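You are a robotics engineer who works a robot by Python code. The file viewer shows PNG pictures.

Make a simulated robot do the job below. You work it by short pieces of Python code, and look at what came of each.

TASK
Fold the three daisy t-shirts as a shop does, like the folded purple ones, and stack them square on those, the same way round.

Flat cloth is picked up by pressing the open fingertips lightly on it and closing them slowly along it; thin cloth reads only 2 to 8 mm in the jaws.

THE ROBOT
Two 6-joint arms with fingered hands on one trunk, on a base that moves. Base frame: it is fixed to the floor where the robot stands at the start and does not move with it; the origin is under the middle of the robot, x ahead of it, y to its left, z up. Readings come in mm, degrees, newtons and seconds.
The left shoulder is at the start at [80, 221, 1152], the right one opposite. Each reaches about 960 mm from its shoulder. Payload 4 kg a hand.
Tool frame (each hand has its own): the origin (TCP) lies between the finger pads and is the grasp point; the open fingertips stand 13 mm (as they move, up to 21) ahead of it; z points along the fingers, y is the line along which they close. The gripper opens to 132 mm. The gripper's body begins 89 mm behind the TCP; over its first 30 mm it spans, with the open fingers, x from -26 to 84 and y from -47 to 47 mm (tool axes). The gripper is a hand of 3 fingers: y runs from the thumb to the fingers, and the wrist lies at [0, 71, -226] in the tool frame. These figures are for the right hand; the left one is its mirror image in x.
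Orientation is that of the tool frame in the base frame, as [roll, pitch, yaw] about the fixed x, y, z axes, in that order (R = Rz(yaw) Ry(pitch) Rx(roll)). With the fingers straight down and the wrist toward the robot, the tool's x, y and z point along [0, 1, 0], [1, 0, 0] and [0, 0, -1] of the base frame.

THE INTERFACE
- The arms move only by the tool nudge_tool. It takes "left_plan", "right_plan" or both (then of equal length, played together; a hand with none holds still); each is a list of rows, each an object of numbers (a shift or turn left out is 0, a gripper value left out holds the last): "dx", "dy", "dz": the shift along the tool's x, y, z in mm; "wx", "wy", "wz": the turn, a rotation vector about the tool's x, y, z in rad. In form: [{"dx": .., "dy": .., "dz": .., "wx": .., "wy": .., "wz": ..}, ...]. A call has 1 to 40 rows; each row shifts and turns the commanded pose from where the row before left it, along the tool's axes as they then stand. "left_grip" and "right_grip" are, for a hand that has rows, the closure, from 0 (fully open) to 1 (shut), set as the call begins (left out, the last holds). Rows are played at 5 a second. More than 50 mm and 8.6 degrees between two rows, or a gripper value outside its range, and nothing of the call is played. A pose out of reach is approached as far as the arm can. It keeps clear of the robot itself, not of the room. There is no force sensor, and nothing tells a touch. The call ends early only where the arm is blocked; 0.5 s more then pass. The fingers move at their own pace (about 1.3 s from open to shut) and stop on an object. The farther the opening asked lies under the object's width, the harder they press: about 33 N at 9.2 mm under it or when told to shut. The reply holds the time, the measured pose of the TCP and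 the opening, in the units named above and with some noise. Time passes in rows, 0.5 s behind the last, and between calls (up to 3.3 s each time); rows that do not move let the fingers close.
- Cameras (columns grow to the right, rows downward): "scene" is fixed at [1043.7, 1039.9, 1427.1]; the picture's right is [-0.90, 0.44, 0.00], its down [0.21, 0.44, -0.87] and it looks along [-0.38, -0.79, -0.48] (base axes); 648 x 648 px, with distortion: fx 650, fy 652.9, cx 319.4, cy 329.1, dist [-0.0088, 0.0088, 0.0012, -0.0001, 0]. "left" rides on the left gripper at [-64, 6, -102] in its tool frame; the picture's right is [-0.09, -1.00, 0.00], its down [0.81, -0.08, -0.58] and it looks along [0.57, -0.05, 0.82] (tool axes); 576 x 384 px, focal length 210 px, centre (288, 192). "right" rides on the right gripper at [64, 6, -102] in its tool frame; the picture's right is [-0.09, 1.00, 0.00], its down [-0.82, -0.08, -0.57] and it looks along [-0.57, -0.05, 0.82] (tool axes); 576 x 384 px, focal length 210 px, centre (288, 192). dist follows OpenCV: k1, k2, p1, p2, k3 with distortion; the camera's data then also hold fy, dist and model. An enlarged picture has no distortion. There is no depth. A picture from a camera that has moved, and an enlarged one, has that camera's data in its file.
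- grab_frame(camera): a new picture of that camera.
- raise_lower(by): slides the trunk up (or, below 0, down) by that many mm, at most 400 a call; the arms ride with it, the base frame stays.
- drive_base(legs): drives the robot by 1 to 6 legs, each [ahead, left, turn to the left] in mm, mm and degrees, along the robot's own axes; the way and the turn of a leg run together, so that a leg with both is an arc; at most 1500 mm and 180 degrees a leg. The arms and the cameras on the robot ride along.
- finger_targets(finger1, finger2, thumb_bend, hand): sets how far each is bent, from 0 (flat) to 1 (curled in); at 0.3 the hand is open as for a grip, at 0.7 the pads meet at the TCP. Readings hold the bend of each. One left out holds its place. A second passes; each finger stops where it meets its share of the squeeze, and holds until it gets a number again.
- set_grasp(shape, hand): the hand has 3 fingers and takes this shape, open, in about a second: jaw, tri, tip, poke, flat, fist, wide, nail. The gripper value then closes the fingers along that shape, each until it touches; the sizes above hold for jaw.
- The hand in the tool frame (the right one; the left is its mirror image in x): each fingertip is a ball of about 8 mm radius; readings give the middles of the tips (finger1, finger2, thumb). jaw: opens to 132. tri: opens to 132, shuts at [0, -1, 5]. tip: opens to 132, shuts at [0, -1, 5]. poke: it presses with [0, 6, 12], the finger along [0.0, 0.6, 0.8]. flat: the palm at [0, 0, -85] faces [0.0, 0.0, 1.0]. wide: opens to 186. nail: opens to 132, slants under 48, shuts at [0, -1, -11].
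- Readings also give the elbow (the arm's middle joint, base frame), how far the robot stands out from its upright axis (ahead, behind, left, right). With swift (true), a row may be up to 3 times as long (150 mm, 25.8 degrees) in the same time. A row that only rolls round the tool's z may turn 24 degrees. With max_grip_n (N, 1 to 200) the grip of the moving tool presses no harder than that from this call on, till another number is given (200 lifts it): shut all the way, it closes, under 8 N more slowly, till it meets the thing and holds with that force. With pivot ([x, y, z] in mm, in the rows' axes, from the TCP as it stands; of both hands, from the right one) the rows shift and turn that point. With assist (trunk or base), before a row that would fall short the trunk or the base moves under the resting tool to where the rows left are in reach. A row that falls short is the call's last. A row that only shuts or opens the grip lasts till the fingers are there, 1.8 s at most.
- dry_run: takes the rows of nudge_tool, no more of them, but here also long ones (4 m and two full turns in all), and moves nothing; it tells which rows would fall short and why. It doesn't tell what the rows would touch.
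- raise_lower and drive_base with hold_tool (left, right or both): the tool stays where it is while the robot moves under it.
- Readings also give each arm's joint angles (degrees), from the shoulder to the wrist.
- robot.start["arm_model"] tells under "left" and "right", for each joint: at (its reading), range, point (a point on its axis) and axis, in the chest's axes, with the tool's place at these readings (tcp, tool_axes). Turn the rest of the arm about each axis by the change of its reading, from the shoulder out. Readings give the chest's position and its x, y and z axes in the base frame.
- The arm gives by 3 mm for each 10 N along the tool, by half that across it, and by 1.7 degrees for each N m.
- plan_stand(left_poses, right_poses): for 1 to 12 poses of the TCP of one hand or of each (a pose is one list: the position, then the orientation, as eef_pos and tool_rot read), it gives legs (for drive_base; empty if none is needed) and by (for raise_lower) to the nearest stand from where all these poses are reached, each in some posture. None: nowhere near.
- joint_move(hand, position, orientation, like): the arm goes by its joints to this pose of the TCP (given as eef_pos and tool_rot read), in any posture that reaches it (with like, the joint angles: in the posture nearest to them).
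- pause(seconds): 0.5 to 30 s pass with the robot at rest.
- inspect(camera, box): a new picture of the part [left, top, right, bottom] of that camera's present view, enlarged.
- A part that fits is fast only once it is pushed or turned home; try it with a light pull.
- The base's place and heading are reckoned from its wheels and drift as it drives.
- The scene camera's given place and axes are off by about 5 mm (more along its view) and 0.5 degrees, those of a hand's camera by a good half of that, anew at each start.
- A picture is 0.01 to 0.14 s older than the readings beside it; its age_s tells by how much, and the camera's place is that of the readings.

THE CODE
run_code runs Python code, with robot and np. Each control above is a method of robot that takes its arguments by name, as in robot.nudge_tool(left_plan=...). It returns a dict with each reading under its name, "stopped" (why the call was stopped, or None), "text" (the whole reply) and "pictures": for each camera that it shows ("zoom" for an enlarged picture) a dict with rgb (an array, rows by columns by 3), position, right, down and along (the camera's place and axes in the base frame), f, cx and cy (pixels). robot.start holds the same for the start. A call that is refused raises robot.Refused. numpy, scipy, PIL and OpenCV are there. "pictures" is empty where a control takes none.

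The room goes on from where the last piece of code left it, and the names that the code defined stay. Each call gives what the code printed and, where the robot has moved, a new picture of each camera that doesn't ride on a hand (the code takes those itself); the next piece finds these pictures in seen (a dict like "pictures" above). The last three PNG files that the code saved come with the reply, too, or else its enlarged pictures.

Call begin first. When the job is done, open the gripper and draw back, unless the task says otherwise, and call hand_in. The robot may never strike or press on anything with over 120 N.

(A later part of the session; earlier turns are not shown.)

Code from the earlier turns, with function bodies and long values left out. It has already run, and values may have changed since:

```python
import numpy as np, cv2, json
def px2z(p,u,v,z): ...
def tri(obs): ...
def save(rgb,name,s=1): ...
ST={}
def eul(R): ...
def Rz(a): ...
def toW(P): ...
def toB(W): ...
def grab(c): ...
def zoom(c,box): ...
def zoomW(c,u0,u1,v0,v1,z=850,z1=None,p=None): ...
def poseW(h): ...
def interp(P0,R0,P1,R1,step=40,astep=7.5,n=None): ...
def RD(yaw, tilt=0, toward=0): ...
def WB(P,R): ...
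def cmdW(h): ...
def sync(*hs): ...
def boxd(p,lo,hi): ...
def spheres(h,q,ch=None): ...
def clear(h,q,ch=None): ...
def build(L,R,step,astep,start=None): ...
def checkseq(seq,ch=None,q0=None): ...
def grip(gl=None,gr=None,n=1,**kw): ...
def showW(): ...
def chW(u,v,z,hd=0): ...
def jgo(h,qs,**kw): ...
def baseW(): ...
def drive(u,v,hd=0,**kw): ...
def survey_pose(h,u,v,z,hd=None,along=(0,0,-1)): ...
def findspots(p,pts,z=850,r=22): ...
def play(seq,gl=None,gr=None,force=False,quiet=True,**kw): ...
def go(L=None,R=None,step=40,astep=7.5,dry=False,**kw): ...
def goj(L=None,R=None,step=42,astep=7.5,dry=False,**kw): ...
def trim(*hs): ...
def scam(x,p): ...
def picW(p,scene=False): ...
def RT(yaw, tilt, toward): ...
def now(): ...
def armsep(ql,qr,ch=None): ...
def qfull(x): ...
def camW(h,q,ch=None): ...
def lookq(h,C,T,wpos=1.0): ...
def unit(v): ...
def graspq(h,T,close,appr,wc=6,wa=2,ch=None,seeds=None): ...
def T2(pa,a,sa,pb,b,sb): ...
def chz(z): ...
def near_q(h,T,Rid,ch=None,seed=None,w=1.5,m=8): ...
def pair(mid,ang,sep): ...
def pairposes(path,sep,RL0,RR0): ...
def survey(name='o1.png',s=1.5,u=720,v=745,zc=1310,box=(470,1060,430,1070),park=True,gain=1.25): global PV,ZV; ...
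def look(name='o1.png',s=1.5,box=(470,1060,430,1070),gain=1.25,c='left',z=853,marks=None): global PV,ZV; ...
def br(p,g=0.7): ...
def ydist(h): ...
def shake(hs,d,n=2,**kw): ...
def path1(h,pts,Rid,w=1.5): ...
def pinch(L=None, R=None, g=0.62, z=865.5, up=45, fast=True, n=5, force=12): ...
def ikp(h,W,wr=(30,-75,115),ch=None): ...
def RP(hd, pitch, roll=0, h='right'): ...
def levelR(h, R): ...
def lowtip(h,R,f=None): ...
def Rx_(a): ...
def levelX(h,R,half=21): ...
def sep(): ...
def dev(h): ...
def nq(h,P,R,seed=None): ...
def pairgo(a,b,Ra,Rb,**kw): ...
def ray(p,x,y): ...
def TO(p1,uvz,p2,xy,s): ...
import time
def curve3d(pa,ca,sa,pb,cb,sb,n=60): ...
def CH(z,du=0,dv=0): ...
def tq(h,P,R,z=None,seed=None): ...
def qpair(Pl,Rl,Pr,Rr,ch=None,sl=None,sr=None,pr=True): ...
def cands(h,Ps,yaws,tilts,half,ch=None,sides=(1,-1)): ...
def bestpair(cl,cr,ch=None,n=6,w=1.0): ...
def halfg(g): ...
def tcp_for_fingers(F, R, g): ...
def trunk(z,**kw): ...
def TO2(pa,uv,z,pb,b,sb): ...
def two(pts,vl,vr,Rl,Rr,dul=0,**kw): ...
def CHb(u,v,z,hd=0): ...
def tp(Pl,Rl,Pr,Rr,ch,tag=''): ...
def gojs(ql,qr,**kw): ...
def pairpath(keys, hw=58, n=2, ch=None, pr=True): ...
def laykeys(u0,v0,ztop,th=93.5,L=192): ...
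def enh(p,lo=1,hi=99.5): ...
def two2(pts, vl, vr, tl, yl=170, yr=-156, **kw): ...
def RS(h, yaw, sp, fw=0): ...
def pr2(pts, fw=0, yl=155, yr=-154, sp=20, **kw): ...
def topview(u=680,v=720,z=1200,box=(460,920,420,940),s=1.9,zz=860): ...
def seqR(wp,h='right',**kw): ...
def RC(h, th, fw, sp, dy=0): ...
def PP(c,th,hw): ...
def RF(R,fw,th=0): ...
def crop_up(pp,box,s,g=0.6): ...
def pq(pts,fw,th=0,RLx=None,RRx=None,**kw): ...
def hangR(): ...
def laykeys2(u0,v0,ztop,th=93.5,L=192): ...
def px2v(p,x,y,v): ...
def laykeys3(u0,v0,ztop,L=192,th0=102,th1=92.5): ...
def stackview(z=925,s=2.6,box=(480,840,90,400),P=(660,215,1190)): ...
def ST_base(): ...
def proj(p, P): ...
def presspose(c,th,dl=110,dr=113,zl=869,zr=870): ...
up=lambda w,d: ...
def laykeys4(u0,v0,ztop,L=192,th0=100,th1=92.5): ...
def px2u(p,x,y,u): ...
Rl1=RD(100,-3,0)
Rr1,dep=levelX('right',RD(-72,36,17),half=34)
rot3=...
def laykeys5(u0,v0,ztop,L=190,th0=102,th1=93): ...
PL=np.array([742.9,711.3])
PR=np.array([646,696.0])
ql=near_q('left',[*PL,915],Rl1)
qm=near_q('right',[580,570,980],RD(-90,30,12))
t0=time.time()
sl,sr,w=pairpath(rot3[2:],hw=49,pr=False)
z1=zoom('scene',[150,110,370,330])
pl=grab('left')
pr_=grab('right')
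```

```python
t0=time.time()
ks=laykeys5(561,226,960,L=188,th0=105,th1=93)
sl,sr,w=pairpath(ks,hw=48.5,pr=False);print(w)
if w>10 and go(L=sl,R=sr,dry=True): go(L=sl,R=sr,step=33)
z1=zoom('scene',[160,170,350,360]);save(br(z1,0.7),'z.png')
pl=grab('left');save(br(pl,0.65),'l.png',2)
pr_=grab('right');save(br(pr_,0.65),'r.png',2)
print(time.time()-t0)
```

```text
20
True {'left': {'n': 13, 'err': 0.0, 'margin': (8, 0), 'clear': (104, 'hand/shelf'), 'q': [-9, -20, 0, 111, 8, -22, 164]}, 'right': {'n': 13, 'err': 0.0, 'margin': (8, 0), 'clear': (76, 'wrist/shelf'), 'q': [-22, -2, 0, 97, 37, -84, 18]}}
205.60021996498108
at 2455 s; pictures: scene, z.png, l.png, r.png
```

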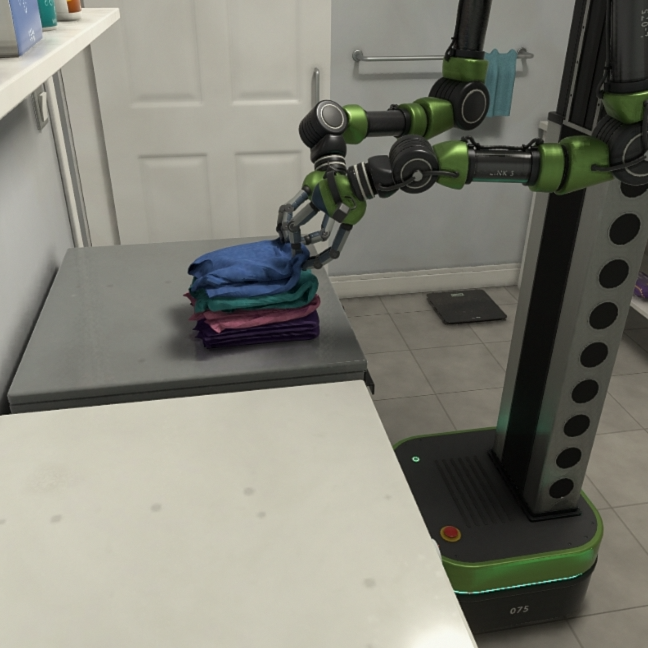

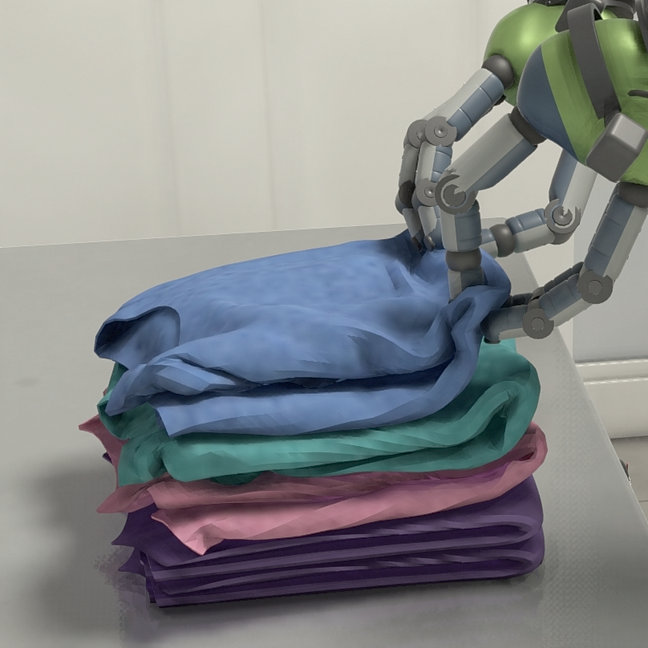

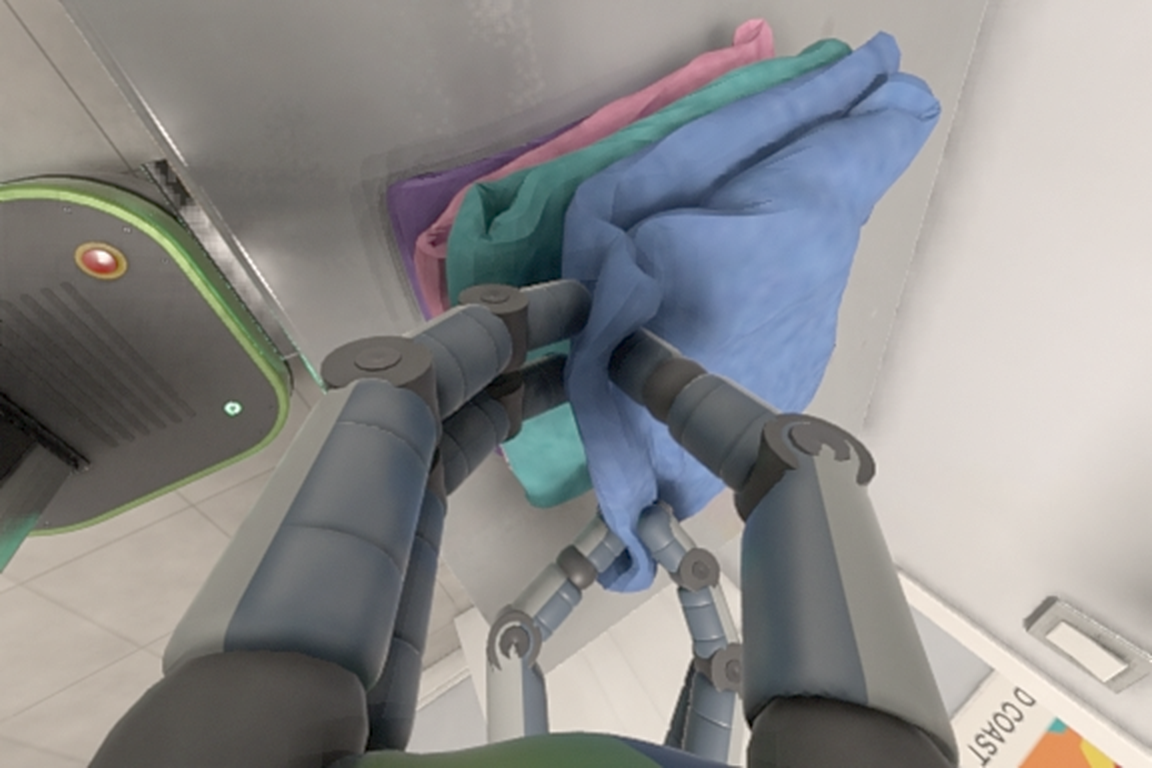

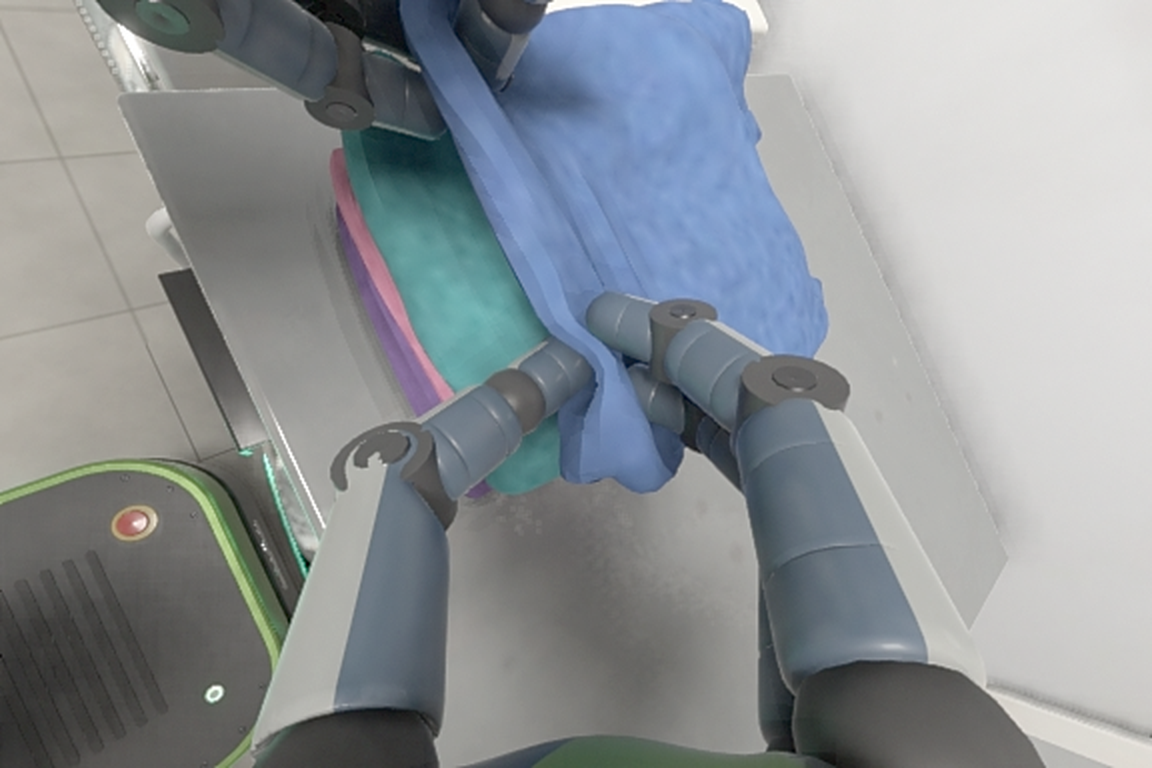

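```python
t0=time.time()
Pl,Al=sl[-1];Pr,Ar=sr[-1]
go(L=(Pl+np.array([-4,0,-3]),Al),R=(Pr+np.array([-4,0,-3]),Ar))
grip(gl=0.68,gr=0.68,n=2)
L=[(Pl+np.array(d),Al) for d in ([-10,0,16],[-22,3,45],[-25,20,90])]
R=[(Pr+np.array(d),Ar) for d in ([-10,-2,16],[-22,-8,45],[-25,-25,90])]
if go(L=L,R=R,dry=True): go(L=L,R=R,step=50)
stackview(z=985,P=(660,215,1240))
z1=zoom('scene',[160,170,350,360]);save(br(z1,0.7),'z.png')
print(time.time()-t0)
```

```text
True {'left': {'n': 4, 'err': 0.0, 'margin': (4, 1), 'clear': (158, 'fing/tops'), 'q': [-4, -24, 0, 129, 13, -37, 160]}, 'right': {'n': 4, 'err': 0.0, 'margin': (18, 3), 'clear': (146, 'thumb/tops'), 'q': [-20, -5, 0, 115, 37, -97, 25]}}
sep (67, 'hand/cam')
190.08421421051025
at 2463 s; pictures: scene, o1.png, z.png
```

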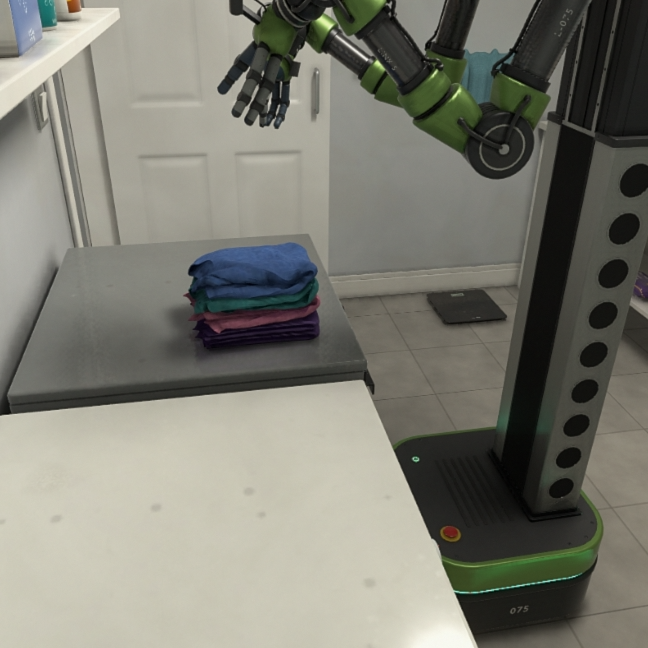

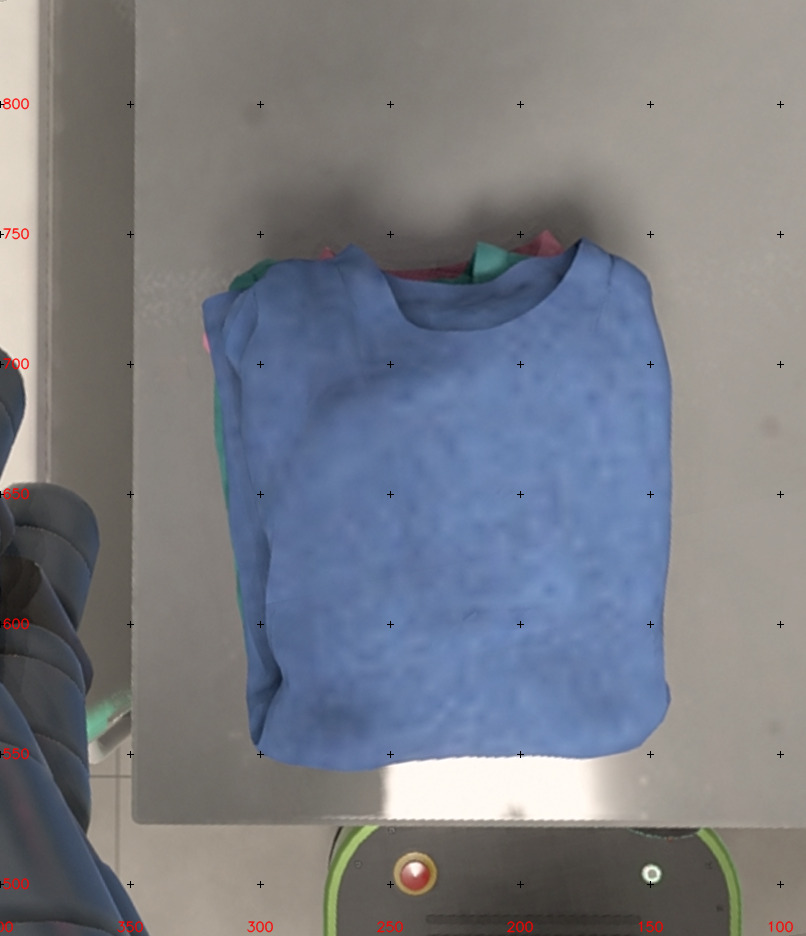

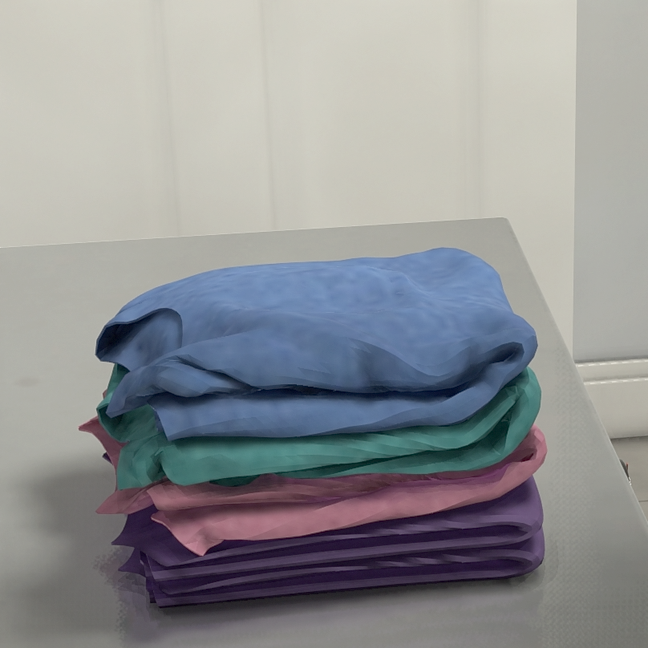

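```python
t0=time.time()
ql=near_q('left',[480,520,1250],RD(140,25,0))
qr=near_q('right',[640,-30,1010],RD(-160,20,80));print(qr[2:],clear('right',qr[0]))
gojs(ql[0],qr[0],gl=0.3,gr=0.0)
zr=zoomW('right',520,790,130,330,z=850,z1=1000);save(br(zr,0.7),'z.png',2)
qr=near_q('right',[400,120,1050],RD(-110,62,25));print(qr[2:],clear('right',qr[0]))
qm=near_q('right',[480,-40,1090],RD(-135,35,40))
gojs(ql[0],qm[0]);gojs(ql[0],qr[0])
zr2=zoomW('right',530,700,130,330,z=850,z1=1000);save(br(zr2,0.7),'z2.png',2)
print(time.time()-t0)
```

```text
(np.float64(4.4352365004372896e-05), np.float64(0.5489827201215378)) (183, 'fing/tops')
sep (314, 'elbow/elbow')
(np.float64(0.0077694941780074534), np.float64(46.4027787563514)) (165, 'wrist/tops')
sep (312, 'elbow/elbow')
sep (217, 'elbow/thumb')
20.39536690711975
at 2470 s; pictures: scene, z.png, z2.png
```

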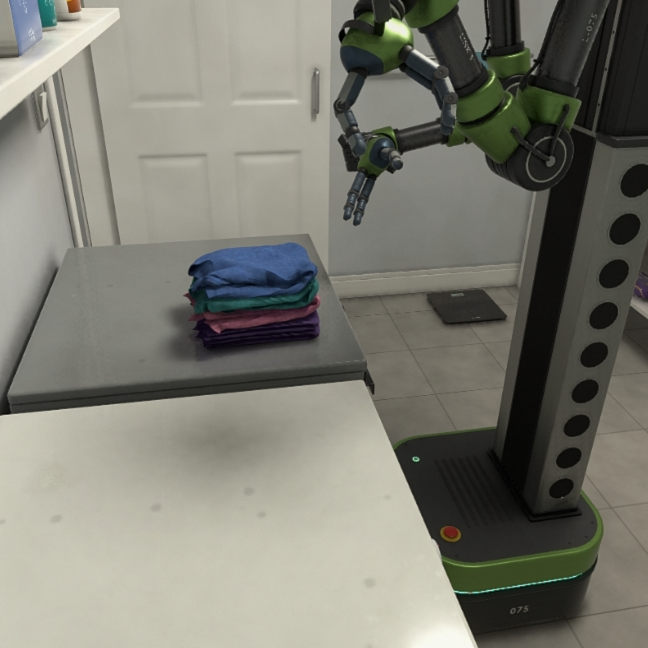

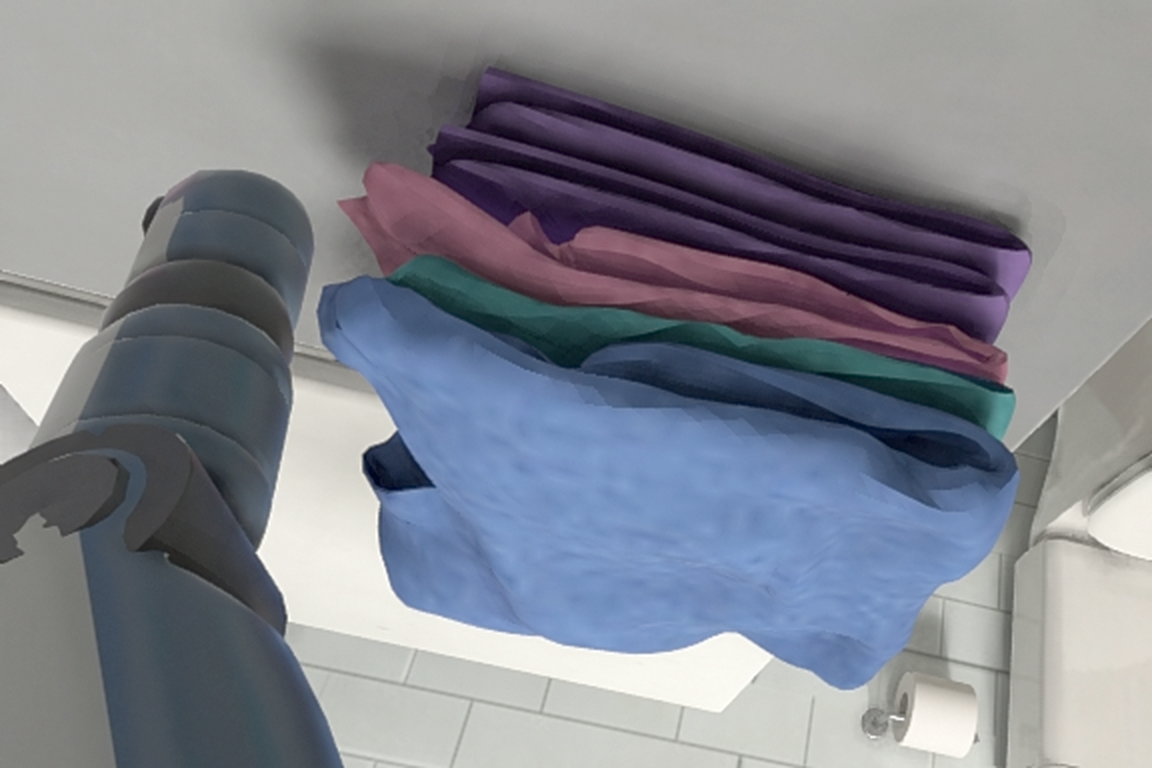

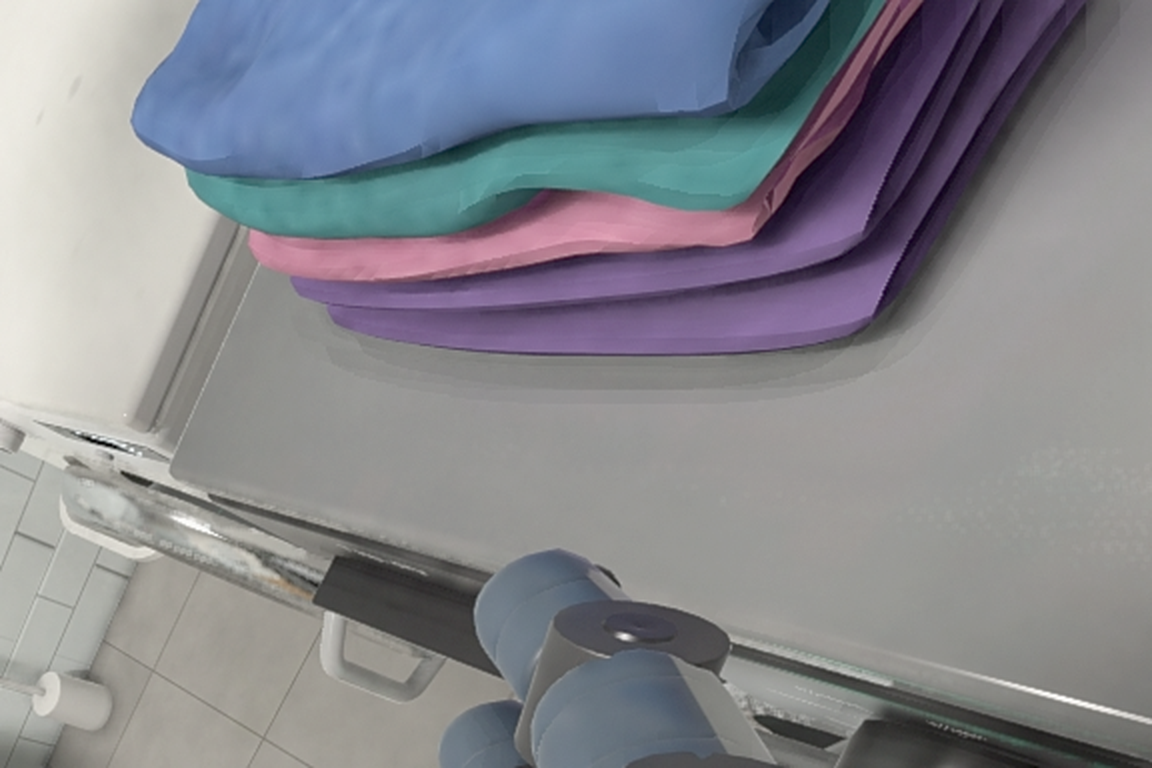

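```python
t0=time.time()
zA=zoom('scene',[160,170,350,360]);save(br(zA,0.7),'z2.png')
ql=np.array(ST['left_joint angles'],float)
qm=near_q('right',[500,130,1130],RD(-105,25,20));gojs(ql,qm[0],gr=0.25)
wp=[]
for P in ([582,226,1060],[582,226,1015],[582,226,982],[582,226,1040],[665,230,1040],[665,230,1012],[665,230,980],[665,230,1060]):
    q,A,e,a=near_q('right',P,RD(-90,0,0));print(P,round(e),round(a),clear('right',q),armsep(ql,q));wp.append((P,A))
if go(R=wp,dry=True):
    go(R=wp[:2],step=40)
    go(R=wp[2:4],step=17);go(R=wp[4:6],step=40);go(R=wp[6:],step=17)
    qm=near_q('right',[480,-60,1150],RD(-120,20,20));gojs(ql,qm[0])
zB=zoom('scene',[160,170,350,360]);save(br(zB,0.7),'z.png')
print(time.time()-t0)
```

```text
sep (171, 'fore/hand')
[582, 226, 1060] 0 0 (180, 'wrist/shelf') (162, 'wrist/wrist')
[582, 226, 1015] 0 0 (190, 'wrist/shelf') (184, 'hand/wrist')
[582, 226, 982] 0 0 (167, 'fing/tops') (196, 'hand/wrist')
[582, 226, 1040] 0 0 (183, 'wrist/shelf') (172, 'wrist/wrist')
[665, 230, 1040] 0 0 (104, 'wrist/shelf') (206, 'hand/wrist')
[665, 230, 1012] 0 0 (115, 'wrist/shelf') (213, 'hand/wrist')
[665, 230, 980] 0 0 (132, 'wrist/shelf') (225, 'fore/fore')
[665, 230, 1060] 0 0 (98, 'wrist/shelf') (197, 'hand/hand')
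True {'right': {'n': 16, 'err': 0.1, 'margin': (24, 0), 'clear': (98, 'wrist/shelf'), 'q': [-27, 34, 0, 67, 35, -82, 118]}}
sep (198, 'hand/hand')
47.01502180099487
at 2483 s; pictures: scene, z2.png, z.png
```

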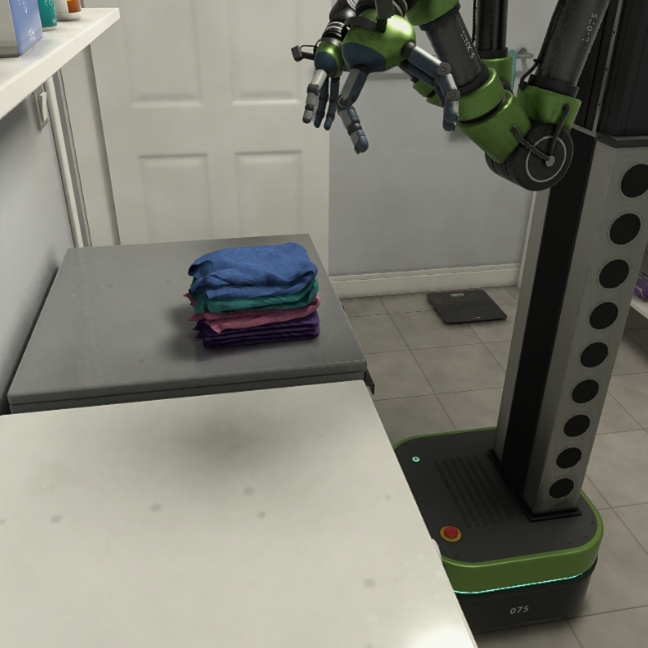

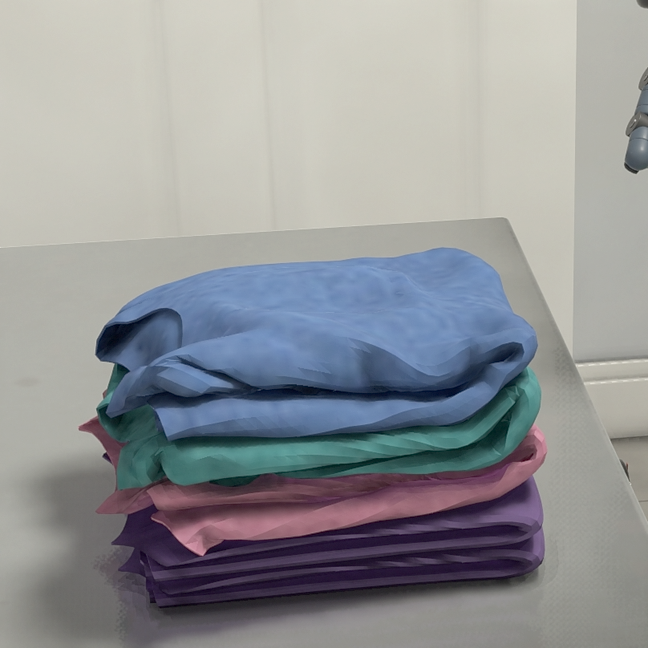

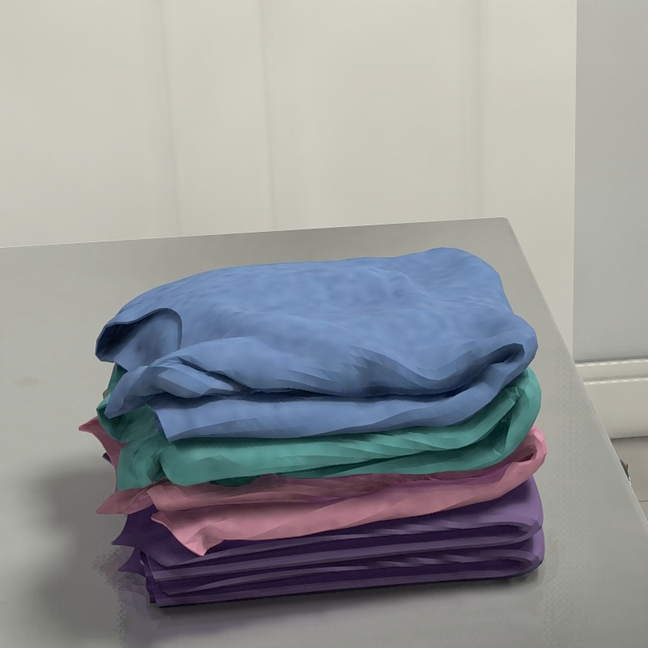

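```python
t0=time.time()
ql=near_q('left',[470,470,1230],RD(140,20,0));qr=near_q('right',[470,-150,1200],RD(-125,20,0))
gojs(ql[0],qr[0],gl=0.0,gr=0.0)
drive(-20,120)
robot.pause(seconds=3)
zB=zoom('scene',[160,170,350,360]);save(br(zB,0.7),'z.png')
showW(); print(time.time()-t0)
```

```text
sep (300, 'elbow/elbow')
base [-19.1 121.4  -0.1]
left [ 393.8  471.5 1231.6] cmd [ 393.8  471.5 1231.6] yaw 172 z [-15.  68. -72.] gap 132.1 q [  -3.    2.  140.  -29. -108.  137.]
right [ 392.5 -150.1 1199.1] cmd [ 392.5 -150.1 1199.1] yaw -121 z [ 30.  26. -92.] gap 132.1 q [  36.   -5.  139.   69. -108.  123.]
t 2486.1 base [-19.1 121.4] -0.1 chest z 1544.6
8.191405057907104
at 2489 s; pictures: scene, z.png
```

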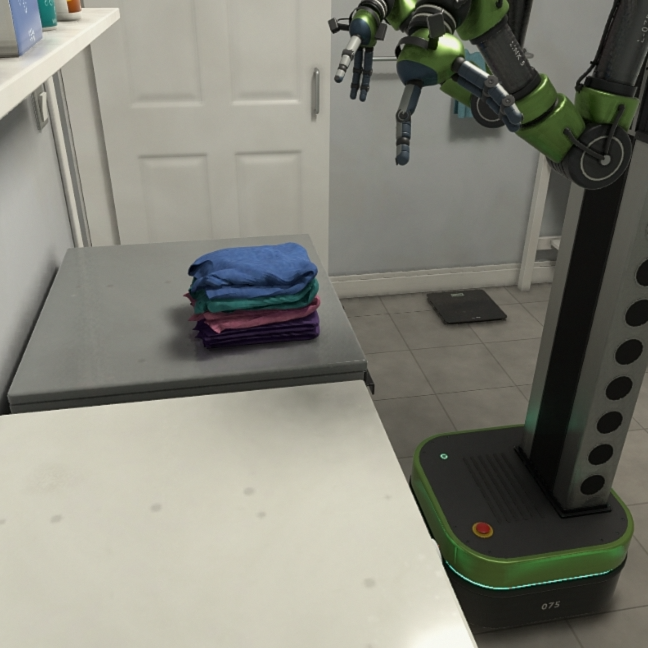

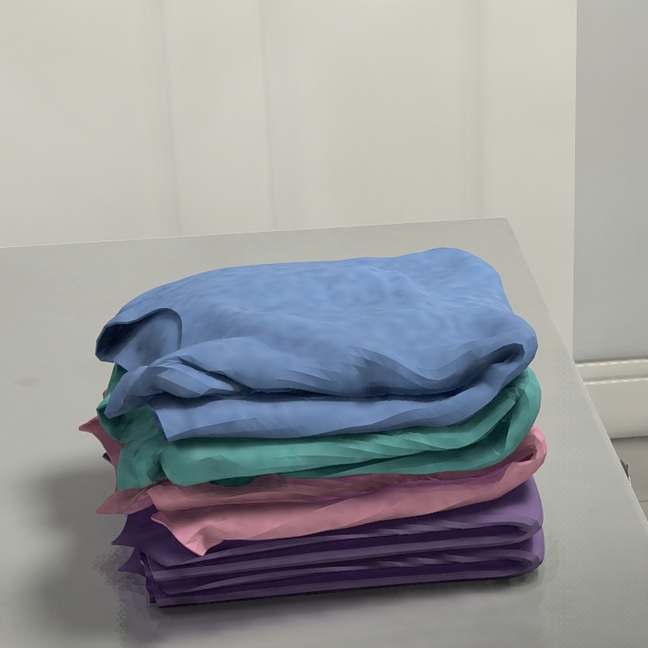

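Request:
hand_in()

```text
Handed in.
```

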